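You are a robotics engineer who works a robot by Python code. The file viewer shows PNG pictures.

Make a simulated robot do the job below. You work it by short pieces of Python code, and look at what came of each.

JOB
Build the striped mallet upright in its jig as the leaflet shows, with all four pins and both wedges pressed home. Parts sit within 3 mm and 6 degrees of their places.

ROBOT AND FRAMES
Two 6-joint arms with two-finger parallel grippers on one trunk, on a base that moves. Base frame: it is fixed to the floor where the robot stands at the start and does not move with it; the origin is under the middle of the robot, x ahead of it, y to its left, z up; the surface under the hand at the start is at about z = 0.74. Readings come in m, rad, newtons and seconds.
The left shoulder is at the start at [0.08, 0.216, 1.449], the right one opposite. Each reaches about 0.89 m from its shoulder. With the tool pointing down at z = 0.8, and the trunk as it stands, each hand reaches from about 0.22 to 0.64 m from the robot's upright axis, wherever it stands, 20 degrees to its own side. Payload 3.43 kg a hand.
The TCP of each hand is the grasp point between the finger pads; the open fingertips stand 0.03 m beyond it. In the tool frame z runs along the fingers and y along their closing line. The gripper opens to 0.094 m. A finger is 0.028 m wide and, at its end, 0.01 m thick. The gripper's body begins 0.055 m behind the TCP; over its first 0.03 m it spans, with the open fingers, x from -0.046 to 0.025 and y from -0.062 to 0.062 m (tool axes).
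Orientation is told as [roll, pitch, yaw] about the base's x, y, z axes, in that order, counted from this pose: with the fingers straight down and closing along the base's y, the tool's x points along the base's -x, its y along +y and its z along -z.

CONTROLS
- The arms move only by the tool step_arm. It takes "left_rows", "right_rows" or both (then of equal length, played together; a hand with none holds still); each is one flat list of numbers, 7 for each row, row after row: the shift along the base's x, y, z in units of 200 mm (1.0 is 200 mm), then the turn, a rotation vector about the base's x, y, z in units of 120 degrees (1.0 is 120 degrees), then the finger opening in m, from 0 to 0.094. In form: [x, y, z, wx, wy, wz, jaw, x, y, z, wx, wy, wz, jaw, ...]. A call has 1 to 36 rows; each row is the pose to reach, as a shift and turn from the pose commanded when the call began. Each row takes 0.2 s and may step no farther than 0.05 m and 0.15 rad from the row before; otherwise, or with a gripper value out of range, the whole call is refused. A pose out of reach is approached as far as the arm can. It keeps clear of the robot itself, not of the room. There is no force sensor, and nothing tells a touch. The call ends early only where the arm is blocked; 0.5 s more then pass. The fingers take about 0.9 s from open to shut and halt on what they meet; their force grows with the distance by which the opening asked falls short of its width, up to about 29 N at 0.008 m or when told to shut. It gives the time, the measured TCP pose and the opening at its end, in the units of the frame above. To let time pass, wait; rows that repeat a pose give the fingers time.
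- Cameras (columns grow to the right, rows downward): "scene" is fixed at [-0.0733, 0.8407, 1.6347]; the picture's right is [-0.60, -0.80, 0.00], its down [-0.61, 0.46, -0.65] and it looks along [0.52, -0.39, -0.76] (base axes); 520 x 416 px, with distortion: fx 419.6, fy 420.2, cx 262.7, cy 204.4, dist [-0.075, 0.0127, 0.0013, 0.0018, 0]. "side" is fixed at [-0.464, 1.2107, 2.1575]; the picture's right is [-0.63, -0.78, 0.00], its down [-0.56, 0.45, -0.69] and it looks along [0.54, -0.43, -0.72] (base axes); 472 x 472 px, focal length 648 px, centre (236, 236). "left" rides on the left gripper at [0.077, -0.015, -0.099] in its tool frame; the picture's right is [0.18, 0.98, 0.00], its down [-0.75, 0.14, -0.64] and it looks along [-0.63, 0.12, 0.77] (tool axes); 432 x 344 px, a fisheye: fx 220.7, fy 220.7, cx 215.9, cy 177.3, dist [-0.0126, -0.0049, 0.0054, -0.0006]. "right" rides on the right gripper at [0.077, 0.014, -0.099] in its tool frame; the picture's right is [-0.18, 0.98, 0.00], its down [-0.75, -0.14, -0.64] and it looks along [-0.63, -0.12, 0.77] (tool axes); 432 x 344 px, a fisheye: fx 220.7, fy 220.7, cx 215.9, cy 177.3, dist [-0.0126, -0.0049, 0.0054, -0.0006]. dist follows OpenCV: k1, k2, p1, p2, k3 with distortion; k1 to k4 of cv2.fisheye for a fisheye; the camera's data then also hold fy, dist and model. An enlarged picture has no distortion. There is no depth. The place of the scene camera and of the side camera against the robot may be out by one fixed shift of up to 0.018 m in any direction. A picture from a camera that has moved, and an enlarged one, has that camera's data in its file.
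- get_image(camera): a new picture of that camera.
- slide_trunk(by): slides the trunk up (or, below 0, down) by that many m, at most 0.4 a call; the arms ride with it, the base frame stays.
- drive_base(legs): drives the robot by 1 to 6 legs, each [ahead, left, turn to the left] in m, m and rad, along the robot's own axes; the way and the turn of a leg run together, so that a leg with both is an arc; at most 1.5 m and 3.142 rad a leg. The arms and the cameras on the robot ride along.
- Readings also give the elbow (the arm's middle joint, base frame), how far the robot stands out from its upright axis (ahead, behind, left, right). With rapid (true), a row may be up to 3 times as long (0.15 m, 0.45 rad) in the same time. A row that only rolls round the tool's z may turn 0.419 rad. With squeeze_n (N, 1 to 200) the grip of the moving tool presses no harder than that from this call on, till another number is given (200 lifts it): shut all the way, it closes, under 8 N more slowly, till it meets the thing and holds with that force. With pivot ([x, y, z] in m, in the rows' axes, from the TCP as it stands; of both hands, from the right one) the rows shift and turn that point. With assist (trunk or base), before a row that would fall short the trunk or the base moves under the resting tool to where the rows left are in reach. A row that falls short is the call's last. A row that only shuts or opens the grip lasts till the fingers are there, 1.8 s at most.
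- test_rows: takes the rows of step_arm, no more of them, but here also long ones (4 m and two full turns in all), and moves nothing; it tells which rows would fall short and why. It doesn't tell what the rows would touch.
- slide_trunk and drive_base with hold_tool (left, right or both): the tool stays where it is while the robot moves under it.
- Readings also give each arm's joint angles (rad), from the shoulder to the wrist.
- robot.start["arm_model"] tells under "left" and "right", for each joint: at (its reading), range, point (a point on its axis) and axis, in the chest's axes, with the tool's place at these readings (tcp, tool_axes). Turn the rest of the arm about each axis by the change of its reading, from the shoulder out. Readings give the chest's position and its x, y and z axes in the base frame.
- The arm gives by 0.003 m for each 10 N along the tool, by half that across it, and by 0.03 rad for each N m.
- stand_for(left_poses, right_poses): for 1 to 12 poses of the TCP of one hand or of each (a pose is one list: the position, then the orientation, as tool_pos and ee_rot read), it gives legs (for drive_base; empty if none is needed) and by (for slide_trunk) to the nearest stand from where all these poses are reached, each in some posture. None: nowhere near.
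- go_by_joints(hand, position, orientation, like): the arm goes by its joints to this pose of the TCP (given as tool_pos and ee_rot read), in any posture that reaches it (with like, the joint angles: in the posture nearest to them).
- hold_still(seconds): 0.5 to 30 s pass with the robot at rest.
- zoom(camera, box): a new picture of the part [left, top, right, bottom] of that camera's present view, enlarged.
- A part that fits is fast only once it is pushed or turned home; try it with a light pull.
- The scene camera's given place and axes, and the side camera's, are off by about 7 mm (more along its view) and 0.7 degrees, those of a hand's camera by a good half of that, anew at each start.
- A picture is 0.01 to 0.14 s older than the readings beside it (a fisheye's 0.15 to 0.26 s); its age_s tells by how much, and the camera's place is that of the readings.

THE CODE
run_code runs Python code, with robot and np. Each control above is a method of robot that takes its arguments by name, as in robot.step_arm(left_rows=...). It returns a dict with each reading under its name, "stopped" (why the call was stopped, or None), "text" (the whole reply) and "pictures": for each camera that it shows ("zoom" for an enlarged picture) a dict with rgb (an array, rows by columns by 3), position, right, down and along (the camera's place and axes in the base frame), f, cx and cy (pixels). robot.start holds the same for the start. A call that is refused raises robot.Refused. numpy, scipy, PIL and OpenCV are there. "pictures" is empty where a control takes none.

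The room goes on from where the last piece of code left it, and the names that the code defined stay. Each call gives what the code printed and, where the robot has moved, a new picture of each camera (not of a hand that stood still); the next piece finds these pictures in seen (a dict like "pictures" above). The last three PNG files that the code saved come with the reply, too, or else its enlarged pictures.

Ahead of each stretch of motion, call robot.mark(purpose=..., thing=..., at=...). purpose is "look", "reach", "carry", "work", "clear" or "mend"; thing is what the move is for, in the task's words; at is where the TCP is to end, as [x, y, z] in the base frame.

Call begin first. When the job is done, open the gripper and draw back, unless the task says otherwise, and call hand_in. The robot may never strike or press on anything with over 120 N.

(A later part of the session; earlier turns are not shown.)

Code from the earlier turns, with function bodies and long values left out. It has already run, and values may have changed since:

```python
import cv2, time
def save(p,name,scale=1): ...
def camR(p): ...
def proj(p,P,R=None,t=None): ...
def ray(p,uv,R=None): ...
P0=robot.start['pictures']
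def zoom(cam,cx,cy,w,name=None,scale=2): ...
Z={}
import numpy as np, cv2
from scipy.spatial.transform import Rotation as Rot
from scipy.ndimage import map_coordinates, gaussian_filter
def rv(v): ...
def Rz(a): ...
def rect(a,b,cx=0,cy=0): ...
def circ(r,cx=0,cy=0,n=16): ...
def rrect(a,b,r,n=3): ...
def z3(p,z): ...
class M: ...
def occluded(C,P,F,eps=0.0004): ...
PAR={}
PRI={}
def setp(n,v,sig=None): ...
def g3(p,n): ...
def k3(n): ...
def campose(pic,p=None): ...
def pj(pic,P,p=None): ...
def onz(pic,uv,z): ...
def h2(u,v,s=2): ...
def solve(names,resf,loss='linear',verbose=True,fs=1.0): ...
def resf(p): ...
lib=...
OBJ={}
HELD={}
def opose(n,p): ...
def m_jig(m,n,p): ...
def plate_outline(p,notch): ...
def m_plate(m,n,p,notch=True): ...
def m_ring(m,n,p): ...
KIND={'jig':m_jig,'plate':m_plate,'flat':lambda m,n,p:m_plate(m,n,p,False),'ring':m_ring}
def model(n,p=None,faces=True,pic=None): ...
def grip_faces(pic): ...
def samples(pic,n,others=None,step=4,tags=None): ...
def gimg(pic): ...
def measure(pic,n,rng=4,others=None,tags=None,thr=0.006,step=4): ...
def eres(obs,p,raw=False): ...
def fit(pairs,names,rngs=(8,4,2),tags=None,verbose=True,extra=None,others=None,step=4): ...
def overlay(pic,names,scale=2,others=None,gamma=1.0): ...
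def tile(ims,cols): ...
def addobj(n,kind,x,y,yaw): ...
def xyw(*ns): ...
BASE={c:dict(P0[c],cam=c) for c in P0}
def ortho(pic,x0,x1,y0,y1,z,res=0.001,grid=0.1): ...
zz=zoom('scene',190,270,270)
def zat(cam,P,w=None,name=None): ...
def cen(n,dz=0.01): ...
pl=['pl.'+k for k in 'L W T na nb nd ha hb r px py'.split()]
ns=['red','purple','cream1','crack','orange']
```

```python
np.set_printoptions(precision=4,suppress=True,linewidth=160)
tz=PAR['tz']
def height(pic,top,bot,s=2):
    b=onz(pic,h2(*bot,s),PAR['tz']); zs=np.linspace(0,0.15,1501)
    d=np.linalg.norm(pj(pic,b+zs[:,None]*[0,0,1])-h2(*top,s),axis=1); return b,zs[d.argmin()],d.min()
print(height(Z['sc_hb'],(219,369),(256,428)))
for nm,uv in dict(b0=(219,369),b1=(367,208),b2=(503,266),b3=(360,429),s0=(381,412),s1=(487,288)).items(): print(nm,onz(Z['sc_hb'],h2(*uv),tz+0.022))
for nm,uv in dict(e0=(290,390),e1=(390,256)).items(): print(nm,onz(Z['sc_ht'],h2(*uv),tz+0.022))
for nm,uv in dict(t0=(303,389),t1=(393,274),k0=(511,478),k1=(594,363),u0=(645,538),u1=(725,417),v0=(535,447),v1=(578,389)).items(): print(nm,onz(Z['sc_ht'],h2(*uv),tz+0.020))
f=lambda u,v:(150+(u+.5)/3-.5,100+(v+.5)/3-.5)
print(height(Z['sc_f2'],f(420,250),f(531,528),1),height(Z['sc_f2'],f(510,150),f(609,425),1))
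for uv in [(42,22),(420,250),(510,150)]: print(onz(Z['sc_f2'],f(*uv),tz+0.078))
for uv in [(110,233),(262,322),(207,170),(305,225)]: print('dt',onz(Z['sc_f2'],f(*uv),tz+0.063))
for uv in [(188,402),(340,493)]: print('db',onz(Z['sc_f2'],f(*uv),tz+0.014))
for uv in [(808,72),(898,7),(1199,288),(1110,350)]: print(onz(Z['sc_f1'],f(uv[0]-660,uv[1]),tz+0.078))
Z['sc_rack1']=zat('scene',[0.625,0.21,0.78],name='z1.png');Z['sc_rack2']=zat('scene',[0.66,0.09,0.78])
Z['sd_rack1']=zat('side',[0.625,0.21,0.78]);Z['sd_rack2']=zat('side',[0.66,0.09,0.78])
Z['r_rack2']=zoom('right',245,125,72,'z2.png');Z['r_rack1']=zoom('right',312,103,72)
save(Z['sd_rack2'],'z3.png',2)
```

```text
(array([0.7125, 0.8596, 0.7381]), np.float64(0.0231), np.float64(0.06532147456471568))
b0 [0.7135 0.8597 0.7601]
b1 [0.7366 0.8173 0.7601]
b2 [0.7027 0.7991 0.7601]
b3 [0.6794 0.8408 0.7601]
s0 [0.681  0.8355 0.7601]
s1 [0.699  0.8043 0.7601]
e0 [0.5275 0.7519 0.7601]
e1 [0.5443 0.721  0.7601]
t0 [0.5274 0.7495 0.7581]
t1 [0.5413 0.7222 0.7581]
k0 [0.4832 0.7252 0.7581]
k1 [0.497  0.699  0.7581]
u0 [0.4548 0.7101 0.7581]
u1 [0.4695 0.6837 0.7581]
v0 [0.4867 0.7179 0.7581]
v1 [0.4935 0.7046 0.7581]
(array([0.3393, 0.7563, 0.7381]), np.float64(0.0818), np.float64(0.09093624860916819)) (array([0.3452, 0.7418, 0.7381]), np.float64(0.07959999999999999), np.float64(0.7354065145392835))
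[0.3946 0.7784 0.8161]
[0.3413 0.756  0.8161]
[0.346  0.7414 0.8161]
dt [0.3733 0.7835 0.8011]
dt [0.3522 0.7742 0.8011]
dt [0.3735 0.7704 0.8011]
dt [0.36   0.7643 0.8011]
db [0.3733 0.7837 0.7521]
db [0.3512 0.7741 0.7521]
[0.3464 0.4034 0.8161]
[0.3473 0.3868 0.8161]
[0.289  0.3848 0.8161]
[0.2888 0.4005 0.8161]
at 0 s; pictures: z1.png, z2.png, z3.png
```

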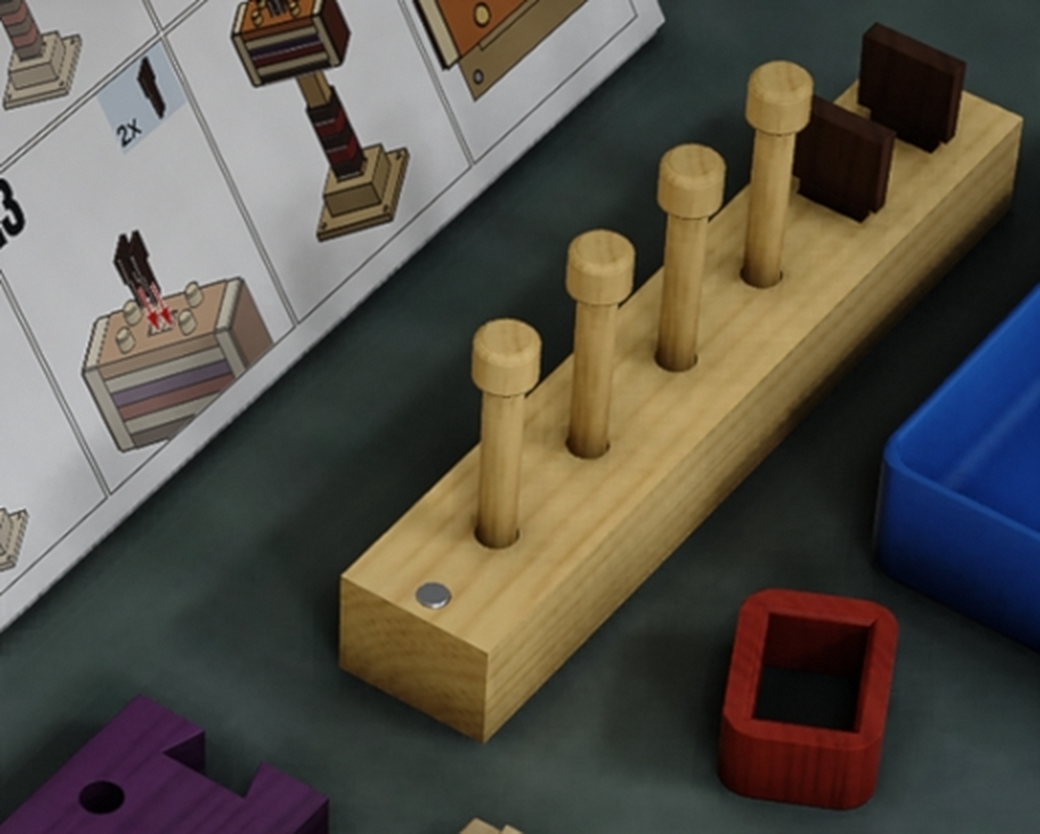

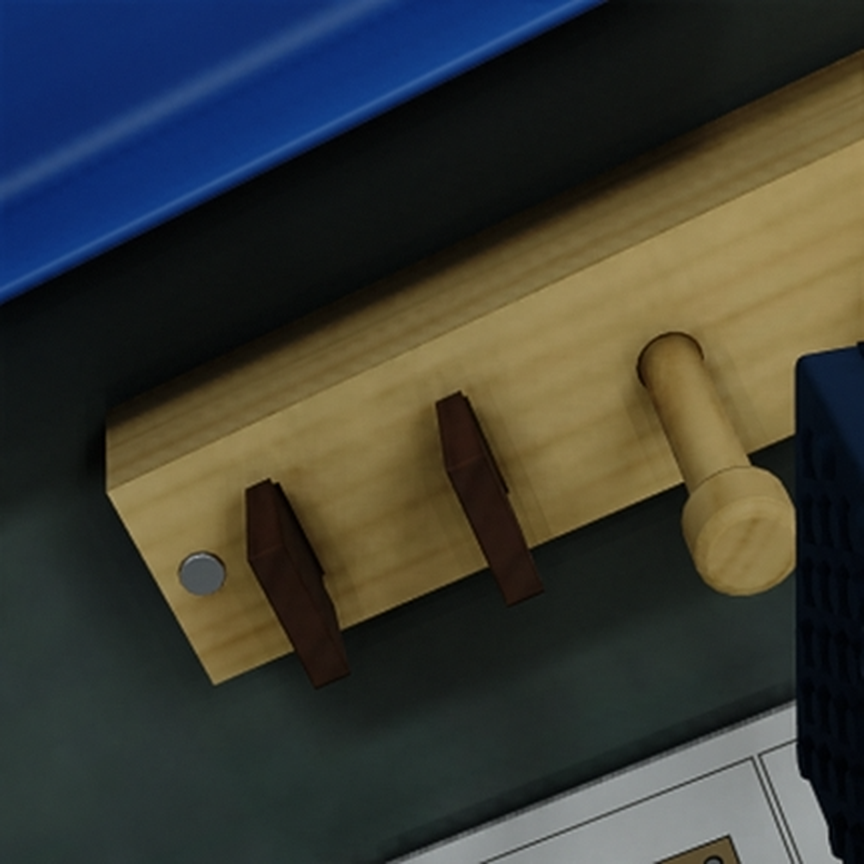

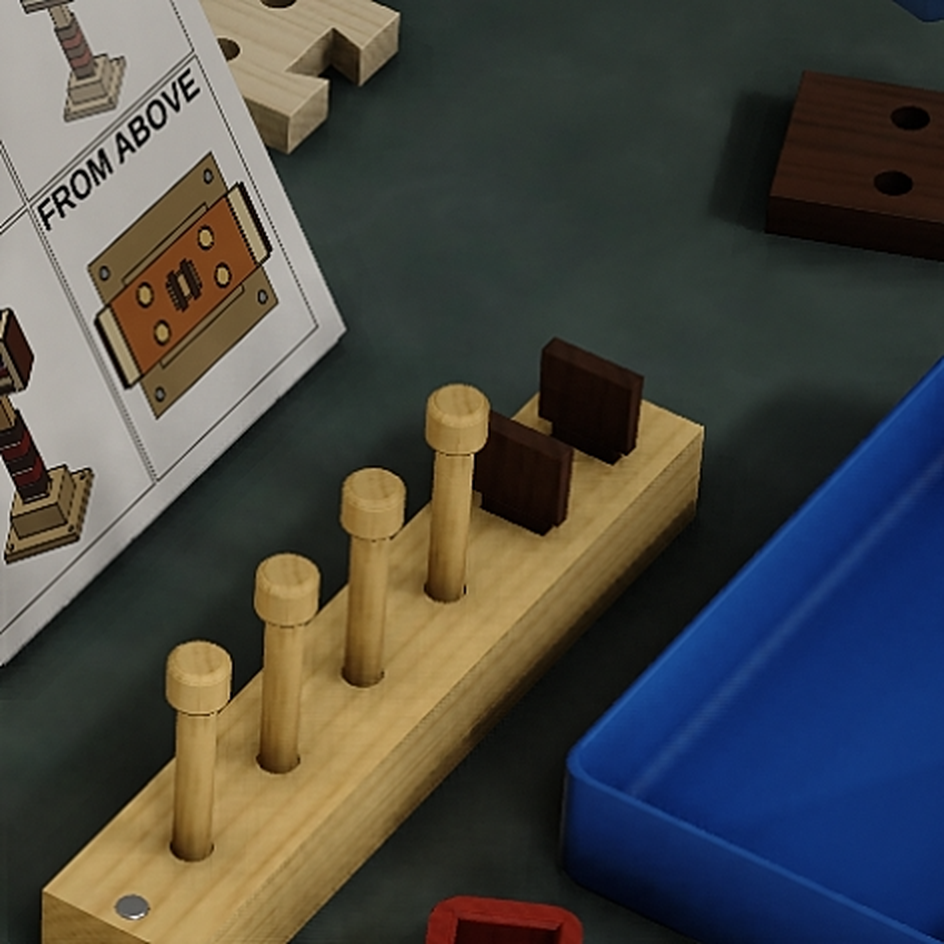

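```python
lib=r'''
R0={}  # name -> base rotation (lying parts)
def tool_of(pic,hand,p):
    T=pic['tool'][hand]; v=T['view']
    return rv(g3(p,v+'.r'))@T['R'], T['p']+g3(p,v+'.t')
def opose(n,p,pic=None):
    if n in HELD:
        h=HELD[n]; 
        if pic is not None and 'tool' in pic: Rt,pt=tool_of(pic,h['hand'],p)
        else: Rt,pt=tool_of({'tool':TOOL},h['hand'],p)
        return Rt@h['R']@rv(g3(p,n+'.hr')), pt+Rt@(h['t']+h['R']@g3(p,n+'.ht'))
    R=rv([p.get(n+'.rx',0.),p.get(n+'.ry',0.),0])@Rz(p[n+'.yaw'])@R0.get(n,np.eye(3))
    return R,np.array([p[n+'.x'],p[n+'.y'],p['tz']+p.get(n+'.z',0.)])
def model(n,p=None,faces=True,pic=None):
    p=PAR if p is None else p
    m=M(faces); KIND[OBJ[n]](m,n,p); R,t=opose(n,p,pic)
    return m.done(R,t)
def m_handle(m,n,p):
    g=lambda k:p['hd.'+k]
    m.prism(rect(g('bw'),g('t')),[],0,g('bl'),'butt')
    m.prism(rect(g('sw'),g('t')),[],g('bl'),g('sl'),'shaft')
    m.prism(rect(g('tw'),g('tt')),[],g('sl'),g('kl'),'ten')
    T=lambda P:np.c_[P[:,0],-P[:,2],P[:,1]]
    w=g('tw')/2;k=g('kx');a=g('k0')/2;b=g('k1')/2;z0=g('kl');z1=g('L')
    for o in([[k+a,z0],[w,z0],[w,z1],[k+b,z1]],[[-k+a,z0],[k-a,z0],[k-b,z1],[-k+b,z1]],[[-w,z0],[-k-a,z0],[-k-b,z1],[-w,z1]]):
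        m.prism(np.array(o),[],-g('tt')/2,g('tt')/2,'pr',T=T)
def m_face(m,n,p):
    g=lambda k:p['fc.'+k]
    m.prism(rect(g('t'),g('w'),-g('t')/2),[],0,g('h'),'body')
    m.prism(rect(g('lt'),g('w')-2*g('li'),-g('t')-g('lt')/2),[],g('li'),g('h')-g('li'),'lea')
    m.prism(np.array([[0,-g('a')/2],[g('d'),-g('b')/2],[g('d'),g('b')/2],[0,g('a')/2]]),[],g('z0'),g('z1'),'dt')
def m_rack(m,n,p): m.prism(rect(p['rk.L'],p['rk.W']),[],0,p['rk.H'])
def cyl(m,r,z0,z1,tag,cx=0,cy=0):
    c=circ(r,cx,cy); m.prism(c,[],z0,z1,tag,vert=False); m.cyl.append((cx,cy,r,z0,z1,tag))
def m_pin(m,n,p):
    # origin: top of the head
    m.cyl=[]; g=lambda k:p['pn.'+k]
    cyl(m,g('R'),-g('hh'),-g('c'),'head'); cyl(m,g('r'),-g('L'),-g('hh'),'shank')
def m_wedge(m,n,p):
    # origin: top; x thin, y wide
    g=lambda k:p['wd.'+k]
    m.prism(rect(g('t'),g('w')),[],-g('hh'),0,'head')
    T=lambda P:np.c_[P[:,0],-P[:,2],P[:,1]]
    m.prism(np.array([[-g('t1')/2,-g('L')],[g('t1')/2,-g('L')],[g('t0')/2,-g('hh')],[-g('t0')/2,-g('hh')]]),[],-g('bw')/2,g('bw')/2,'blade',T=T)
KIND.update(handle=m_handle,face=m_face,rack=m_rack,pin=m_pin,wedge=m_wedge)
def model(n,p=None,faces=True,pic=None):
    p=PAR if p is None else p
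    m=M(faces); m.cyl=[]; KIND[OBJ[n]](m,n,p); R,t=opose(n,p,pic)
    if pic is not None and m.cyl:
        c=(campose(pic,p)[1]-t)@R
        for cx,cy,r,z0,z1,tag in m.cyl:
            d=c[:2]-[cx,cy]; l=np.linalg.norm(d); d=d/l; e=np.array([-d[1],d[0]]); ca=r/l; sa=np.sqrt(1-ca*ca)
            for s in(1,-1):
                q=[cx,cy]+r*(d*ca+s*e*sa); m.seg(np.r_[q,z0],np.r_[q,z1],tag+'sil')
    return m.done(R,t)
def eres(obs,p,raw=False):
    ms={};o=[]
    for ob in obs:
        n=ob['n'];pic=ob['pic']
        key=(n,pic['tool'][HELD[n]['hand']]['view'] if n in HELD else None,id(pic) if OBJ[n]=='pin' else None)
        if key not in ms: ms[key]=model(n,p,False,pic)
        m=ms[key];I=ob['I']; P=m.A[I]+(m.B[I]-m.A[I])*ob['T'][:,None]
        r=((pj(pic,P,p)-ob['uv'])*ob['N']).sum(1)
        o.append(r if raw else r*ob['w']/0.6)
    return o if raw else np.concatenate(o)
'''
open('lib3.py','w').write(lib); exec(lib)
lib2=open('lib1.py').read().replace("if not len(ok): continue","if not len(ok): continue")
for n,v in dict(bw=.048,t=.023,bl=.040,sw=.0355,sl=.214,tw=.030,tt=.020,kl=.2645,kx=.0075,k0=.0015,k1=.005,L=.299).items(): setp('hd.'+n,v)
for n,v in dict(t=.016,w=.058,h=.080,lt=.004,li=.002,a=.016,b=.0235,d=.0115,z0=.014,z1=.064).items(): setp('fc.'+n,v)
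addobj('handle','handle',0.7245,0.8385,208.5); R0['handle']=np.array([[0,0,1],[1,0,0],[0,1,0.]]); setp('handle.z',0.0115)
addobj('f2','face',0.3665,0.7675,112.8); addobj('f1','face',0.3175,0.386,-88)
addobj('dark','flat',0.685,-0.135,35); addobj('cream2','plate',0.895,0.0,15)
for n,(x,y,a) in dict(r1=(0.425,0.4635,13),r2=(0.528,0.197,-47),d1=(0.584,0.515,-4),d2=(0.688,0.681,-62),d3=(0.788,0.567,-55)).items(): addobj(n,'ring',x,y,a)
print(height(Z['sc_rack1'],(487,653),(483,742)))
for uv in [(341,574),(487,653),(1022,118)]: print(onz(Z['sc_rack1'],h2(*uv),tz+0.034))
for uv in [(497,532),(589,443),(677,357),(762,273)]: print('hole',onz(Z['sc_rack1'],h2(*uv),tz+0.034))
for n in ['r1','r2','d1','d2','d3','dark']: Z['sc_'+n]=zat('scene',cen(n)); Z['sd_'+n]=zat('side',cen(n))
Z['sc_cream2']=zat('scene',cen('cream2'))
Z['r_dark']=zat('right',cen('dark'));Z['r_cream2']=zat('right',cen('cream2'))
ims=[overlay(Z['sc_'+n],[n],1,gamma=0.7) for n in ['r1','r2','d1','d2','d3','dark','f1','f2','cream2']]+[overlay(Z[k],[n],1) for k,n in [('r_dark','dark'),('r_cream2','cream2'),('sc_ht','handle')]]
save(tile(ims,4),'z1.png')
```

```text
(array([0.5742, 0.2609, 0.7381]), np.float64(0.031299999999999994), np.float64(0.29789018819780794))
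[0.6149 0.2743 0.7721]
[0.5723 0.2627 0.7721]
[0.6421 0.0229 0.7721]
hole [0.6033 0.2346 0.7721]
hole [0.6143 0.1961 0.7721]
hole [0.6254 0.1578 0.7721]
hole [0.6368 0.1194 0.7721]
at 0 s; pictures: none, as the robot has not moved
```

```python
save(tile(ims,4),'z1b.png')
```

```text
at 0 s; pictures: none, as the robot has not moved
```

View /workdir/runs/start0/z1b.png

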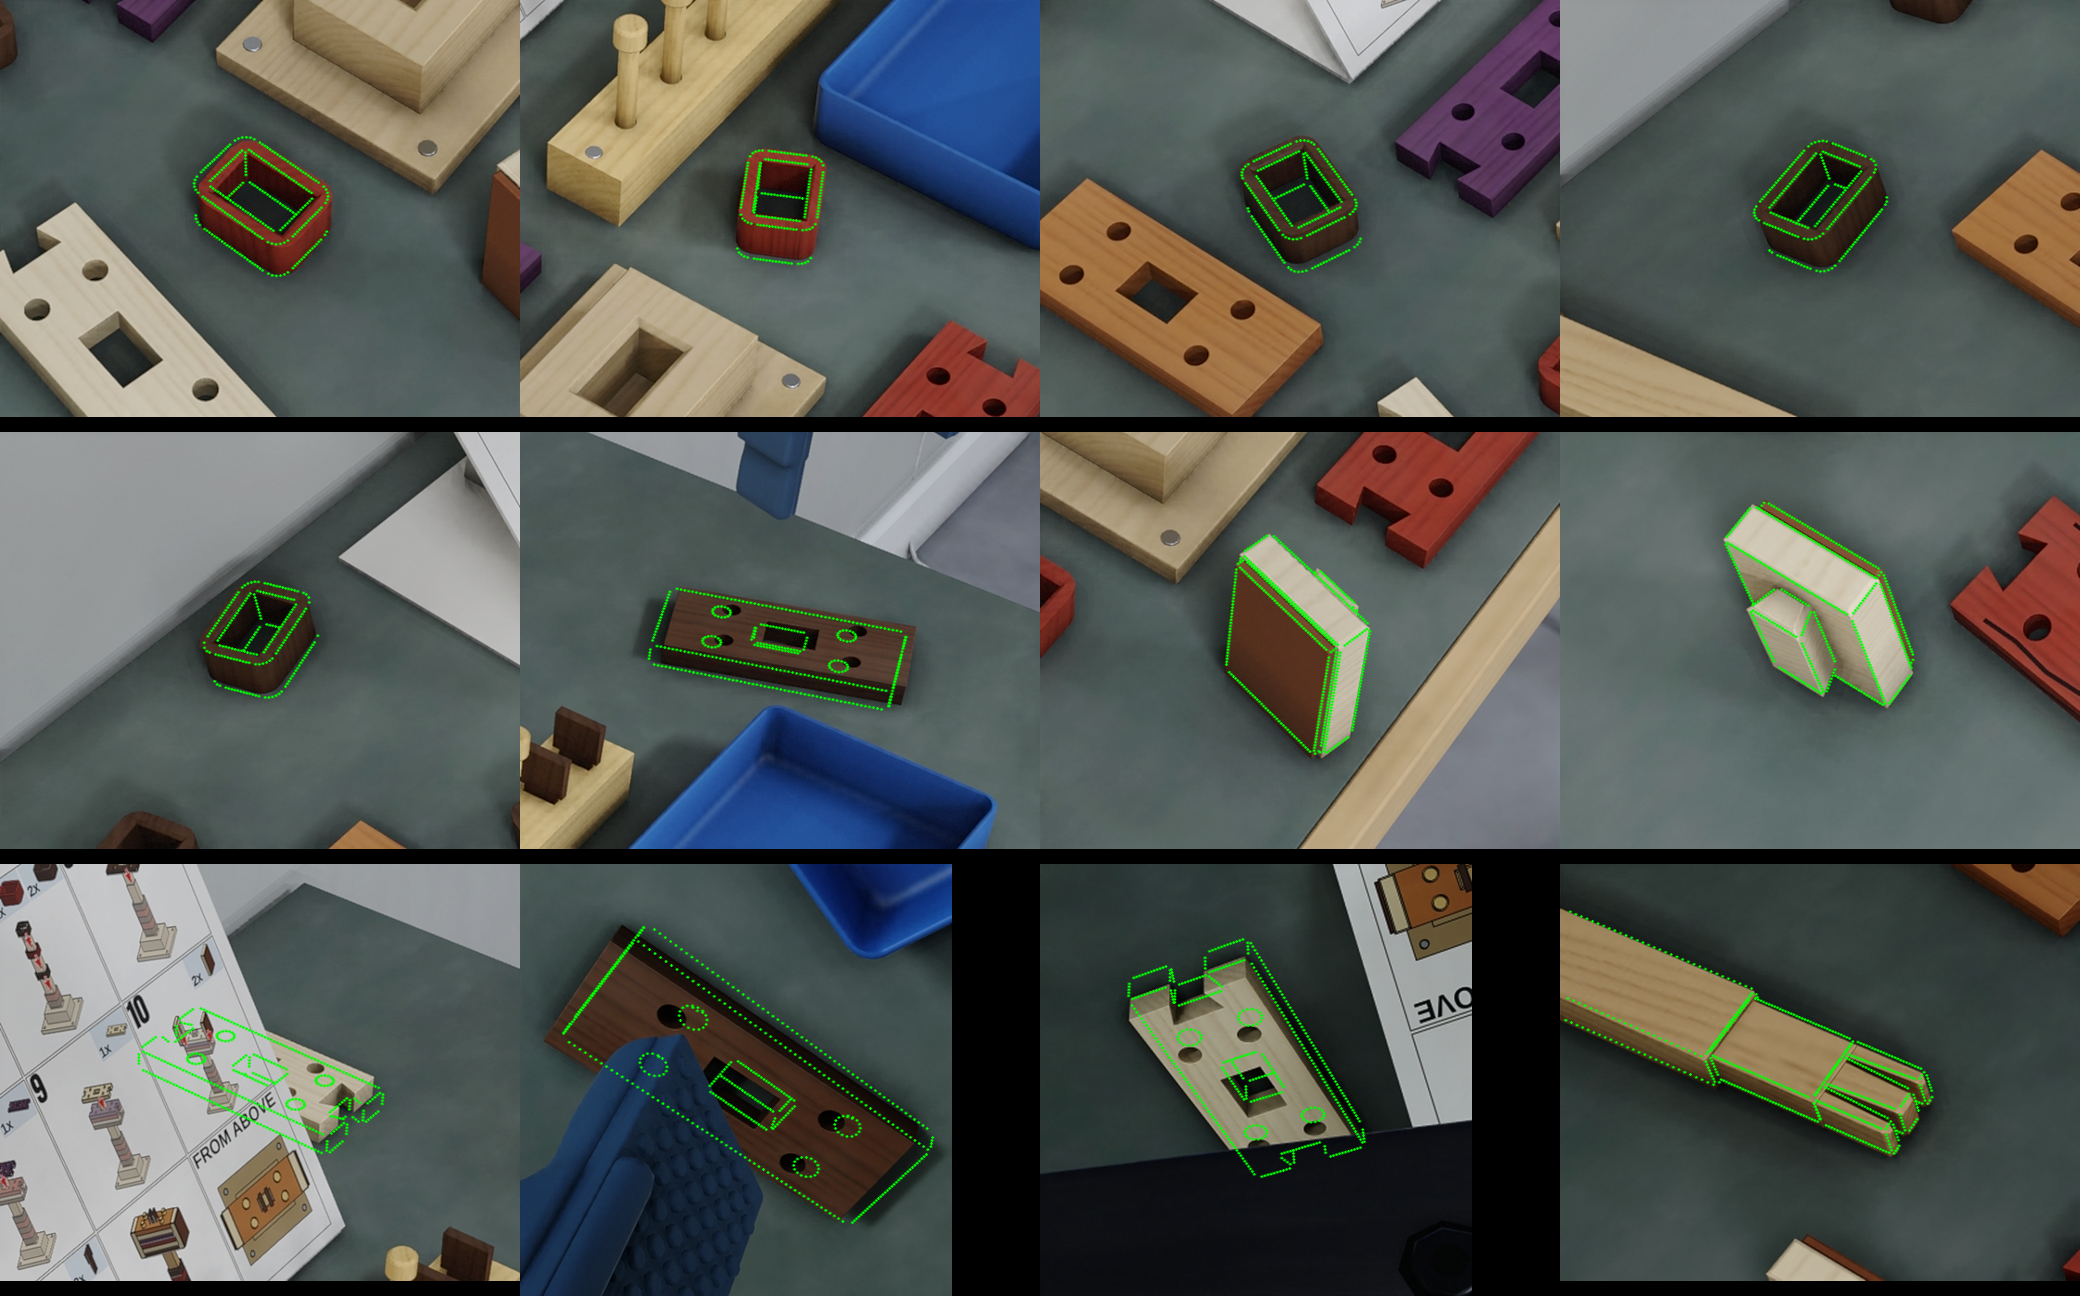

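```python
lib=r'''
RD=np.diag([-1.,1,-1])
def eul2R(e): return Rot.from_euler('xyz',e).as_matrix()@RD
def R2eul(R): return Rot.from_matrix(R@RD).as_euler('xyz')
def grip_faces(pic):
    if 'tool' not in pic: return []
    F=[]
    for h in('left','right'):
        R,t=tool_of(pic,h,PAR); g=pic['tool'][h]['gap']/2
        if pic['cam'] in('left','right') and pic['cam']!=h: continue
        m=M(True)
        for s in(1,-1):
            a=z3(rect(0.031,0.014,0,s*(g+0.006)),0.031); b=z3(rect(0.034,0.024,0,s*(g+0.011)),0.0); c=z3(rect(0.040,0.030,0,s*(g+0.014)),-0.055)
            m.wall(a,b);m.wall(b,c);m.face(a)
        m.prism(rect(0.073,0.128,-0.0105,0),[],-0.085,-0.054)
        if pic['cam']!=h: 
            m.prism(rect(0.08,0.128,-0.005,0),[],-0.24,-0.085)
            m.prism(rect(0.07,0.06,0.07,0),[],-0.135,-0.08)
        F+=m.done(R,t).F
    return F
'''
open('lib4.py','w').write(lib); exec(lib)
S=robot.start
TOOL={h:dict(R=eul2R(S[h+'_ee_rot']),p=np.array(S[h+'_tool_pos']),view=h+'0',gap=S[h+'_finger_gap']) for h in('left','right')}
for z in list(Z.values())+list(BASE.values()): z['tool']={h:dict(TOOL[h]) for h in TOOL}
PAR['dark.y']-=0.006; PAR['cream2.x']+=0.012
addobj('rack','rack',0.6285,0.1485,106); setp('rk.L',.25);setp('rk.W',.044);setp('rk.H',.032)
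Z['r_purple']=zat('right',cen('purple')); Z['r_jig2']=zat('right',cen('jig',0.03),80); Z['r_r2']=zat('right',cen('r2'))
Z['l_red']=zat('left',cen('red'),84); Z['l_jig2']=zat('left',cen('jig',0.03),84); Z['l_crack']=zat('left',cen('crack'));Z['l_cream1']=zat('left',cen('cream1'))
fit([(Z['sc_dark'],'dark')],xyw('dark'),rngs=(10,6,3))
fit([(Z['r_cream2'],'cream2')],xyw('cream2'),rngs=(12,8,4,2))
rings=['r1','r2','d1','d2','d3']
rg=['rg.'+k for k in 'a b r ha hb h'.split()]
fit([(Z[c+n],n) for n in rings for c in('sc_','sd_')],xyw(*rings),rngs=(5,3),verbose=False)
fit([(Z[c+n],n) for n in rings for c in('sc_','sd_')],xyw(*rings)+rg,rngs=(3,2))
hd=['hd.'+k for k in 'bw t bl sw sl tw tt kl kx k0 k1 L'.split()]
fit([(Z[k],'handle') for k in('sc_ht','sc_hb','sd_ht','sd_hb')],xyw('handle')+hd,rngs=(4,3,2))
fc=['fc.'+k for k in 't w h lt li a b d z0 z1'.split()]
for k in fc: PRI[k]=(PAR[k],0.002)
fit([(Z[c+n],n) for n in('f1','f2') for c in('sc_','sd_')],xyw('f1','f2')+fc,rngs=(4,3,2))
fit([(Z[k],'rack') for k in('sc_rack1','sc_rack2','sd_rack1','sd_rack2')],xyw('rack')+['rk.L','rk.W','rk.H'],rngs=(8,4,2))
```

```text
dark.x=682.92(0.06) dark.y=-142.35(0.05) dark.yaw=645.81(1.27)
scene/dark 309/309 med 0.21
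cream2.x=905.80(0.04) cream2.y=-1.19(0.03) cream2.yaw=284.94(0.78)
right/cream2 268/268 med 0.10
r1.x=424.10(0.04) r1.y=462.04(0.03) r1.yaw=277.40(2.47) r2.x=529.94(0.05) r2.y=194.60(0.05) r2.yaw=-833.28(3.18) d1.x=588.52(0.04) d1.y=513.31(0.03) d1.yaw=-71.63(2.37) d2.x=689.99(0.04) d2.y=679.94(0.04) d2.yaw=-1051.91(2.97) d3.x=791.37(0.05) d3.y=567.22(0.05) d3.yaw=-1001.07(3.84) rg.a=51.43(0.05) rg.b=39.16(0.04) rg.r=8.66(0.09) rg.ha=38.89(0.07) rg.hb=25.77(0.06) rg.h=21.40(0.04)
scene/r1 197/197 med 0.33; side/r1 173/173 med 0.35; scene/r2 136/136 med 0.29; side/r2 136/137 med 0.27; scene/d1 172/172 med 0.23; side/d1 156/157 med 0.23; scene/d2 171/175 med 0.41; side/d2 160/160 med 0.27; scene/d3 144/149 med 0.47; side/d3 142/142 med 0.31
handle.x=724.55(0.05) handle.y=838.72(0.03) handle.yaw=3634.94(0.13) hd.bw=48.23(0.06) hd.t=23.02(0.06) hd.bl=39.72(0.06) hd.sw=36.27(0.03) hd.sl=215.72(0.07) hd.tw=30.23(0.04) hd.tt=19.11(0.07) hd.kl=266.73(0.07) hd.kx=7.50(0.02) hd.k0=2.29(0.11) hd.k1=5.19(0.10) hd.L=300.12(0.08)
scene/handle 394/404 med 0.10; scene/handle 306/306 med 0.12; side/handle 377/380 med 0.10; side/handle 278/278 med 0.09
f1.x=316.29(0.05) f1.y=387.77(0.04) f1.yaw=-1543.76(1.24) f2.x=365.69(0.04) f2.y=767.72(0.02) f2.yaw=1964.88(0.89) fc.t=16.16(0.03) fc.w=57.68(0.05) fc.h=82.32(0.07) fc.lt=3.86(0.03) fc.li=1.65(0.03) fc.a=15.75(0.14) fc.b=23.33(0.10) fc.d=12.45(0.04) fc.z0=16.99(0.17) fc.z1=66.23(0.11)
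scene/f1 313/318 med 0.39; side/f1 282/284 med 0.28; scene/f2 321/321 med 0.20; side/f2 309/312 med 0.27
rack.x=630.00(0.04) rack.y=147.13(0.06) rack.yaw=1855.11(0.23) rk.L=250.74(0.10) rk.W=44.32(0.04) rk.H=31.98(0.06)
scene/rack 251/260 med 0.17; scene/rack 171/177 med 0.41; side/rack 236/241 med 0.25; side/rack 203/206 med 0.29
at 0 s; pictures: 063_zoom.png, 064_zoom.png, 065_zoom.png
```

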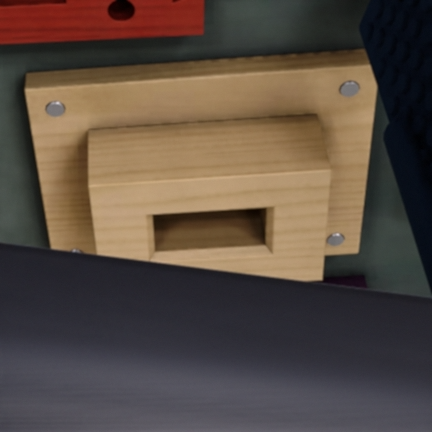

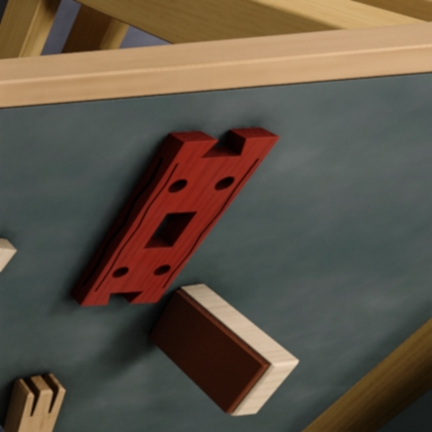

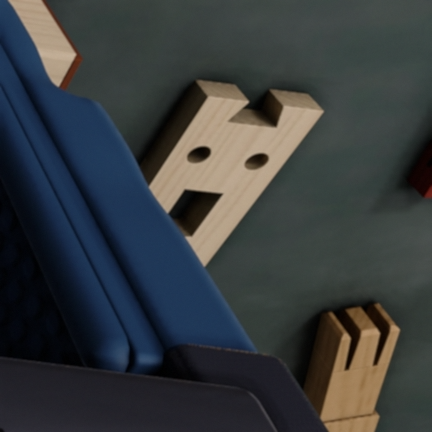

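```python
pairs=[(Z[c+n],n) for n in ['red','purple','cream1','crack','orange','dark','jig'] for c in('sc_','sd_')]
pairs+=[(Z[k],'handle') for k in('sc_ht','sc_hb','sd_ht','sd_hb')]
hp=[(Z['r_purple'],'purple'),(Z['r_jig2'],'jig'),(Z['r_jig'],'red'),(Z['r_jig'],'orange'),(Z['r_dark'],'dark'),(Z['r_cream2'],'cream2'),(Z['r_rack2'],'rack'),(Z['r_rack1'],'rack'),
    (Z['l_red'],'red'),(Z['l_jig2'],'jig'),(Z['l_crack'],'crack'),(Z['l_cream1'],'cream1'),(Z['l_ht'],'handle')]
fit(hp[:5]+hp[6:8],k3('right.t')+k3('right.r'),rngs=(8,4,2),step=6)
fit(hp[8:],k3('left.t')+k3('left.r'),rngs=(8,4,2),step=6)
pairs+=hp+[(Z[k],'rack') for k in('sc_rack1','sd_rack1')]
cams=[c+k for c in('scene','side','left','right') for k in('.t0','.t1','.t2','.r0','.r1','.r2')]
jg=['jig.'+k for k in 'Lb Wb Tb Lk Wk H pa pb qa qb ch fl'.split()]
t0=time.time()
obs=fit(pairs,cams+['tz']+xyw('red','purple','cream1','crack','orange','dark','jig','handle','cream2','rack')+pl+jg+['hd.L','hd.sl','hd.kl','rk.L','rk.W','rk.H'],rngs=(3,2),step=8)
print(time.time()-t0)
```

```text
right.t0=0.77(0.09) right.t1=-2.26(0.20) right.t2=-0.79(0.10) right.r0=-8.13(0.48) right.r1=-7.32(0.17) right.r2=3.59(0.13)
right/purple 280/282 med 0.16; right/jig 366/366 med 0.55; right/red 230/245 med 0.26; right/orange 188/191 med 0.26; right/dark 241/242 med 0.38; right/rack 114/117 med 0.68; right/rack 110/110 med 0.51
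left.t0=-2.82(0.17) left.t1=-0.53(0.25) left.t2=1.40(0.12) left.r0=-0.86(0.58) left.r1=7.66(0.37) left.r2=-6.38(0.11)
left/red 391/394 med 0.30; left/jig 330/335 med 0.52; left/crack 265/267 med 0.47; left/cream1 81/84 med 0.28
scene.t0=2.22(3.06) scene.t1=-15.04(2.43) scene.t2=14.40(2.08) scene.r0=1.60(0.26) scene.r1=10.46(2.22) scene.r2=2.41(2.59) side.t0=-3.81(4.09) side.t1=-15.81(3.35) side.t2=3.28(2.16) side.r0=-0.76(0.24) side.r1=-1.33(2.35) side.r2=-3.82(2.47) left.t0=-1.01(2.12) left.t1=0.80(2.08) left.t2=0.79(2.06) left.r0=-2.23(0.69) left.r1=6.19(2.22) left.r2=-4.45(2.61) right.t0=1.88(2.19) right.t1=-1.09(2.08) right.t2=-0.55(2.07) right.r0=-5.31(0.44) right.r1=-7.09(2.21) right.r2=6.48(2.61) tz=739.76(2.05) red.x=378.28(2.10) red.y=244.56(2.11) red.yaw=1819.51(3.42) purple.x=581.56(2.22) purple.y=386.74(2.33) purple.yaw=1850.63(3.44) cream1.x=403.61(2.46) cream1.y=553.21(2.14) cream1.yaw=45.91(3.43) crack.x=296.53(2.69) crack.y=673.67(2.11) crack.yaw=257.48(3.42) orange.x=581.10(2.54) orange.y=593.30(2.34) orange.yaw=297.18(3.44) dark.x=681.42(2.35) dark.y=-139.98(2.51) dark.yaw=645.44(3.45) jig.x=470.46(2.17) jig.y=341.30(2.19) jig.yaw=1851.38(3.43) handle.x=726.27(3.10) handle.y=839.61(2.62) handle.yaw=3633.96(3.41) cream2.x=905.69(2.21) cream2.y=-0.74(3.00) cream2.yaw=280.06(3.55) rack.x=630.14(2.10) rack.y=148.42(2.41) rack.yaw=1851.84(3.42) pl.L=139.87(0.09) pl.W=57.96(0.04) pl.T=13.44(0.03) pl.na=17.07(0.08) pl.nb=24.94(0.10) pl.nd=12.44(0.03) pl.ha=30.62(0.05) pl.hb=20.48(0.04) pl.r=5.32(0.01) pl.px=36.99(0.03) pl.py=15.00(0.02) jig.Lb=149.86(0.11) jig.Wb=119.85(0.08) jig.Tb=10.91(0.05) jig.Lk=100.17(0.09) jig.Wk=69.85(0.07) jig.H=46.14(0.06) jig.pa=53.84(0.19) jig.pb=30.24(0.12) jig.qa=48.58(0.14) jig.qb=24.51(0.09) jig.ch=2.63(0.08) jig.fl=11.47(0.18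) hd.L=299.97(0.19) hd.sl=215.48(0.13) hd.kl=266.46(0.16) rk.L=250.07(0.17) rk.W=44.17(0.05) rk.H=31.84(0.06)
scene/red 264/264 med 0.16; side/red 253/253 med 0.11; scene/purple 257/258 med 0.17; side/purple 242/242 med 0.20; scene/cream1 314/315 med 0.14; side/cream1 280/281 med 0.09; scene/crack 348/348 med 0.14; side/crack 304/305 med 0.17; scene/orange 258/258 med 0.12; side/orange 239/239 med 0.13; scene/dark 196/196 med 0.16; side/dark 182/182 med 0.15; scene/jig 404/405 med 0.21; side/jig 372/372 med 0.21; scene/handle 237/245 med 0.11; scene/handle 199/200 med 0.11; side/handle 238/239 med 0.10; side/handle 182/182 med 0.08; right/purple 223/225 med 0.11; right/jig 268/270 med 0.35; right/red 186/201 med 0.11; right/orange 154/156 med 0.15; right/dark 201/202 med 0.10; right/cream2 166/166 med 0.15; right/rack 108/110 med 0.15; right/rack 101/102 med 0.12; left/red 314/317 med 0.29; left/jig 217/218 med 0.35; left/crack 210/213 med 0.43; left/cream1 63/65 med 0.34; scene/rack 176/184 med 0.22; side/rack 168/170 med 0.21
25.300837755203247
at 0 s; pictures: none, as the robot has not moved
```

```python
def draw_tool(pic,h,scale=2):
    im=cv2.resize((255*(pic['rgb']/255.)**0.6).astype(np.uint8),None,fx=scale,fy=scale,interpolation=cv2.INTER_CUBIC)
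    R,t=tool_of(pic,h,PAR); m=M(False); g=pic['tool'][h]['gap']/2
    m.prism(rect(0.071,0.124,-0.0105,0),[],-0.085,-0.055)
    for s in(1,-1): m.loop(z3(rect(0.028,0.01,0,s*(g+0.005)),0.03),'f')
    c=np.array([0.077,-0.015 if h=='left' else 0.014,-0.099])
    for k in range(3): m.seg(c-0.02*np.eye(3)[k],c+0.02*np.eye(3)[k],'c')
    m.seg([0,0,0],[0,0,-0.205],'a')
    m.done(R,t)
    for a,b in zip(pj(pic,m.A),pj(pic,m.B)):
        cv2.line(im,tuple(np.round((a+.5)*scale-.5).astype(int).tolist()),tuple(np.round((b+.5)*scale-.5).astype(int).tolist()),(0,255,0),1,cv2.LINE_AA)
    return im
a=zat('scene',TOOL['left']['p']+[-0.02,0,0.08],150); save(draw_tool(a,'left'),'z1.png')
b=zat('side',TOOL['right']['p']+[-0.02,0,0.08],100); save(draw_tool(b,'right'),'z2.png')
c=zat('side',TOOL['left']['p']+[-0.02,0,0.08],110); save(draw_tool(c,'left'),'z3.png')
```

```text
at 0 s; pictures: z1.png, z2.png, z3.png
```

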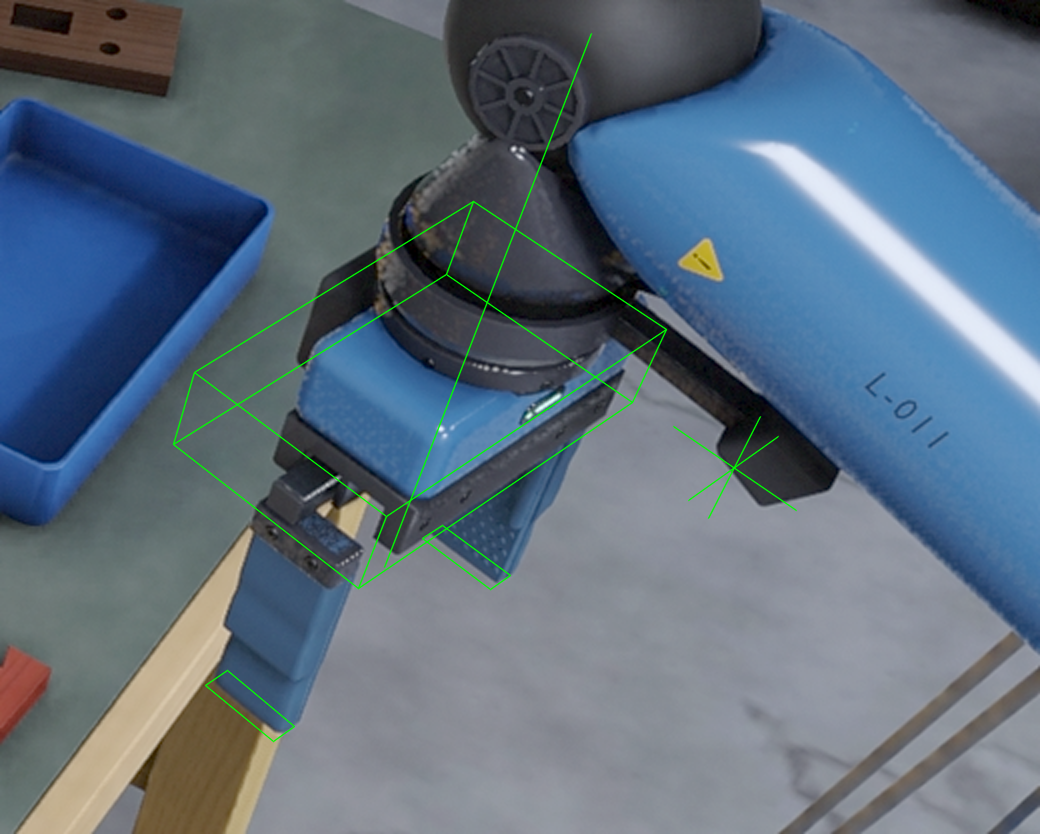

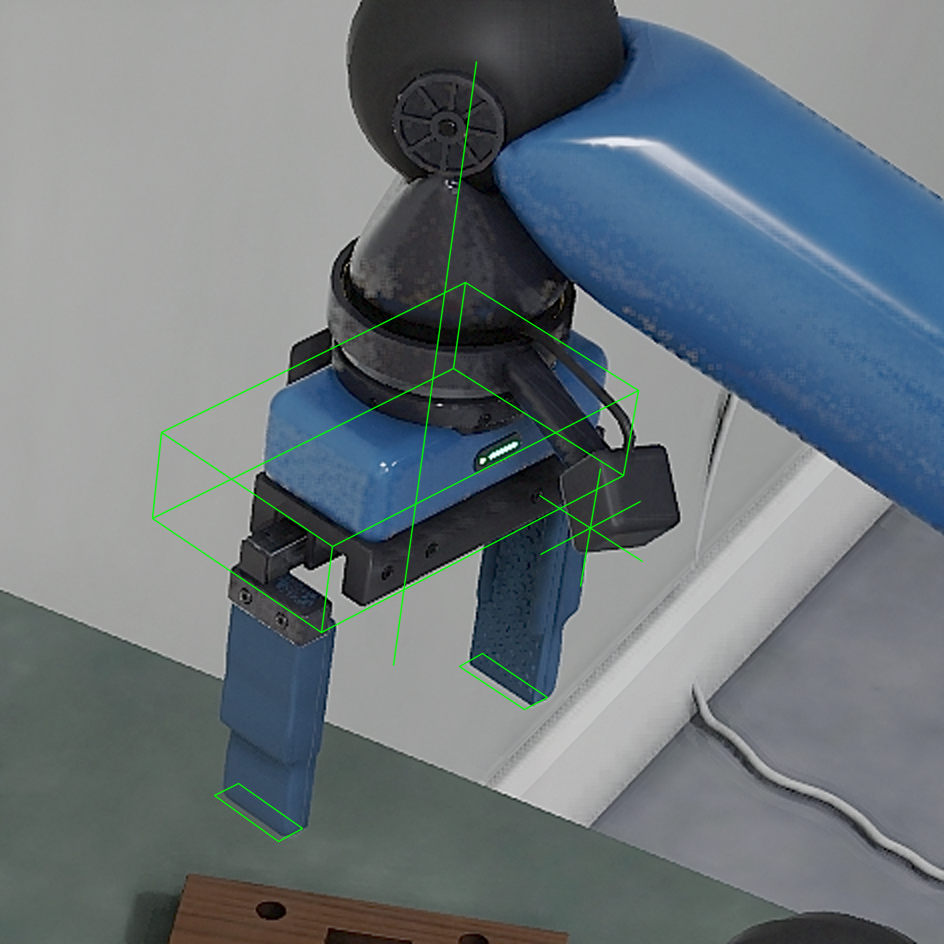

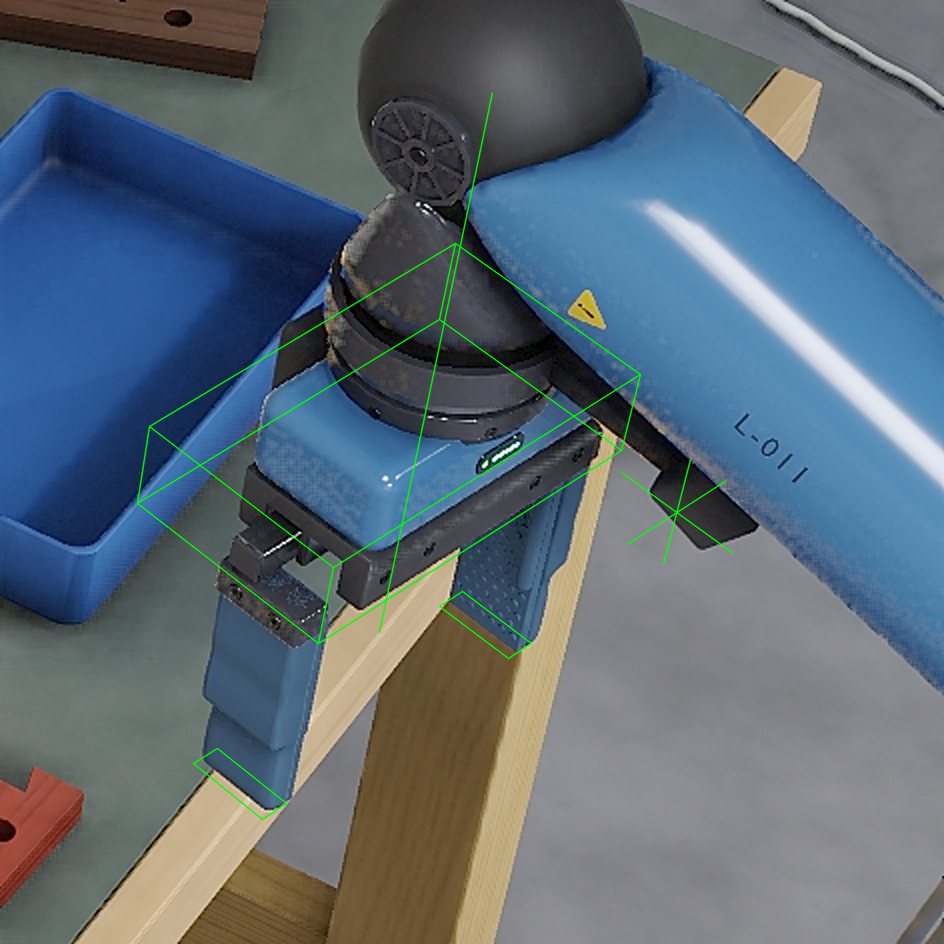

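```python
Z['sc_bin']=zat('scene',[0.53,0.02,0.76],110,'z1.png')
Z['r_leaf']=zoom('right',330,185,200,'z2.png'); Z['r_leaf']['tool']=BASE['right']['tool']
Z['sc_leaf']=zoom('scene',222,125,215,'z3.png')
```

```text
at 0 s; pictures: z1.png, z2.png, z3.png
```

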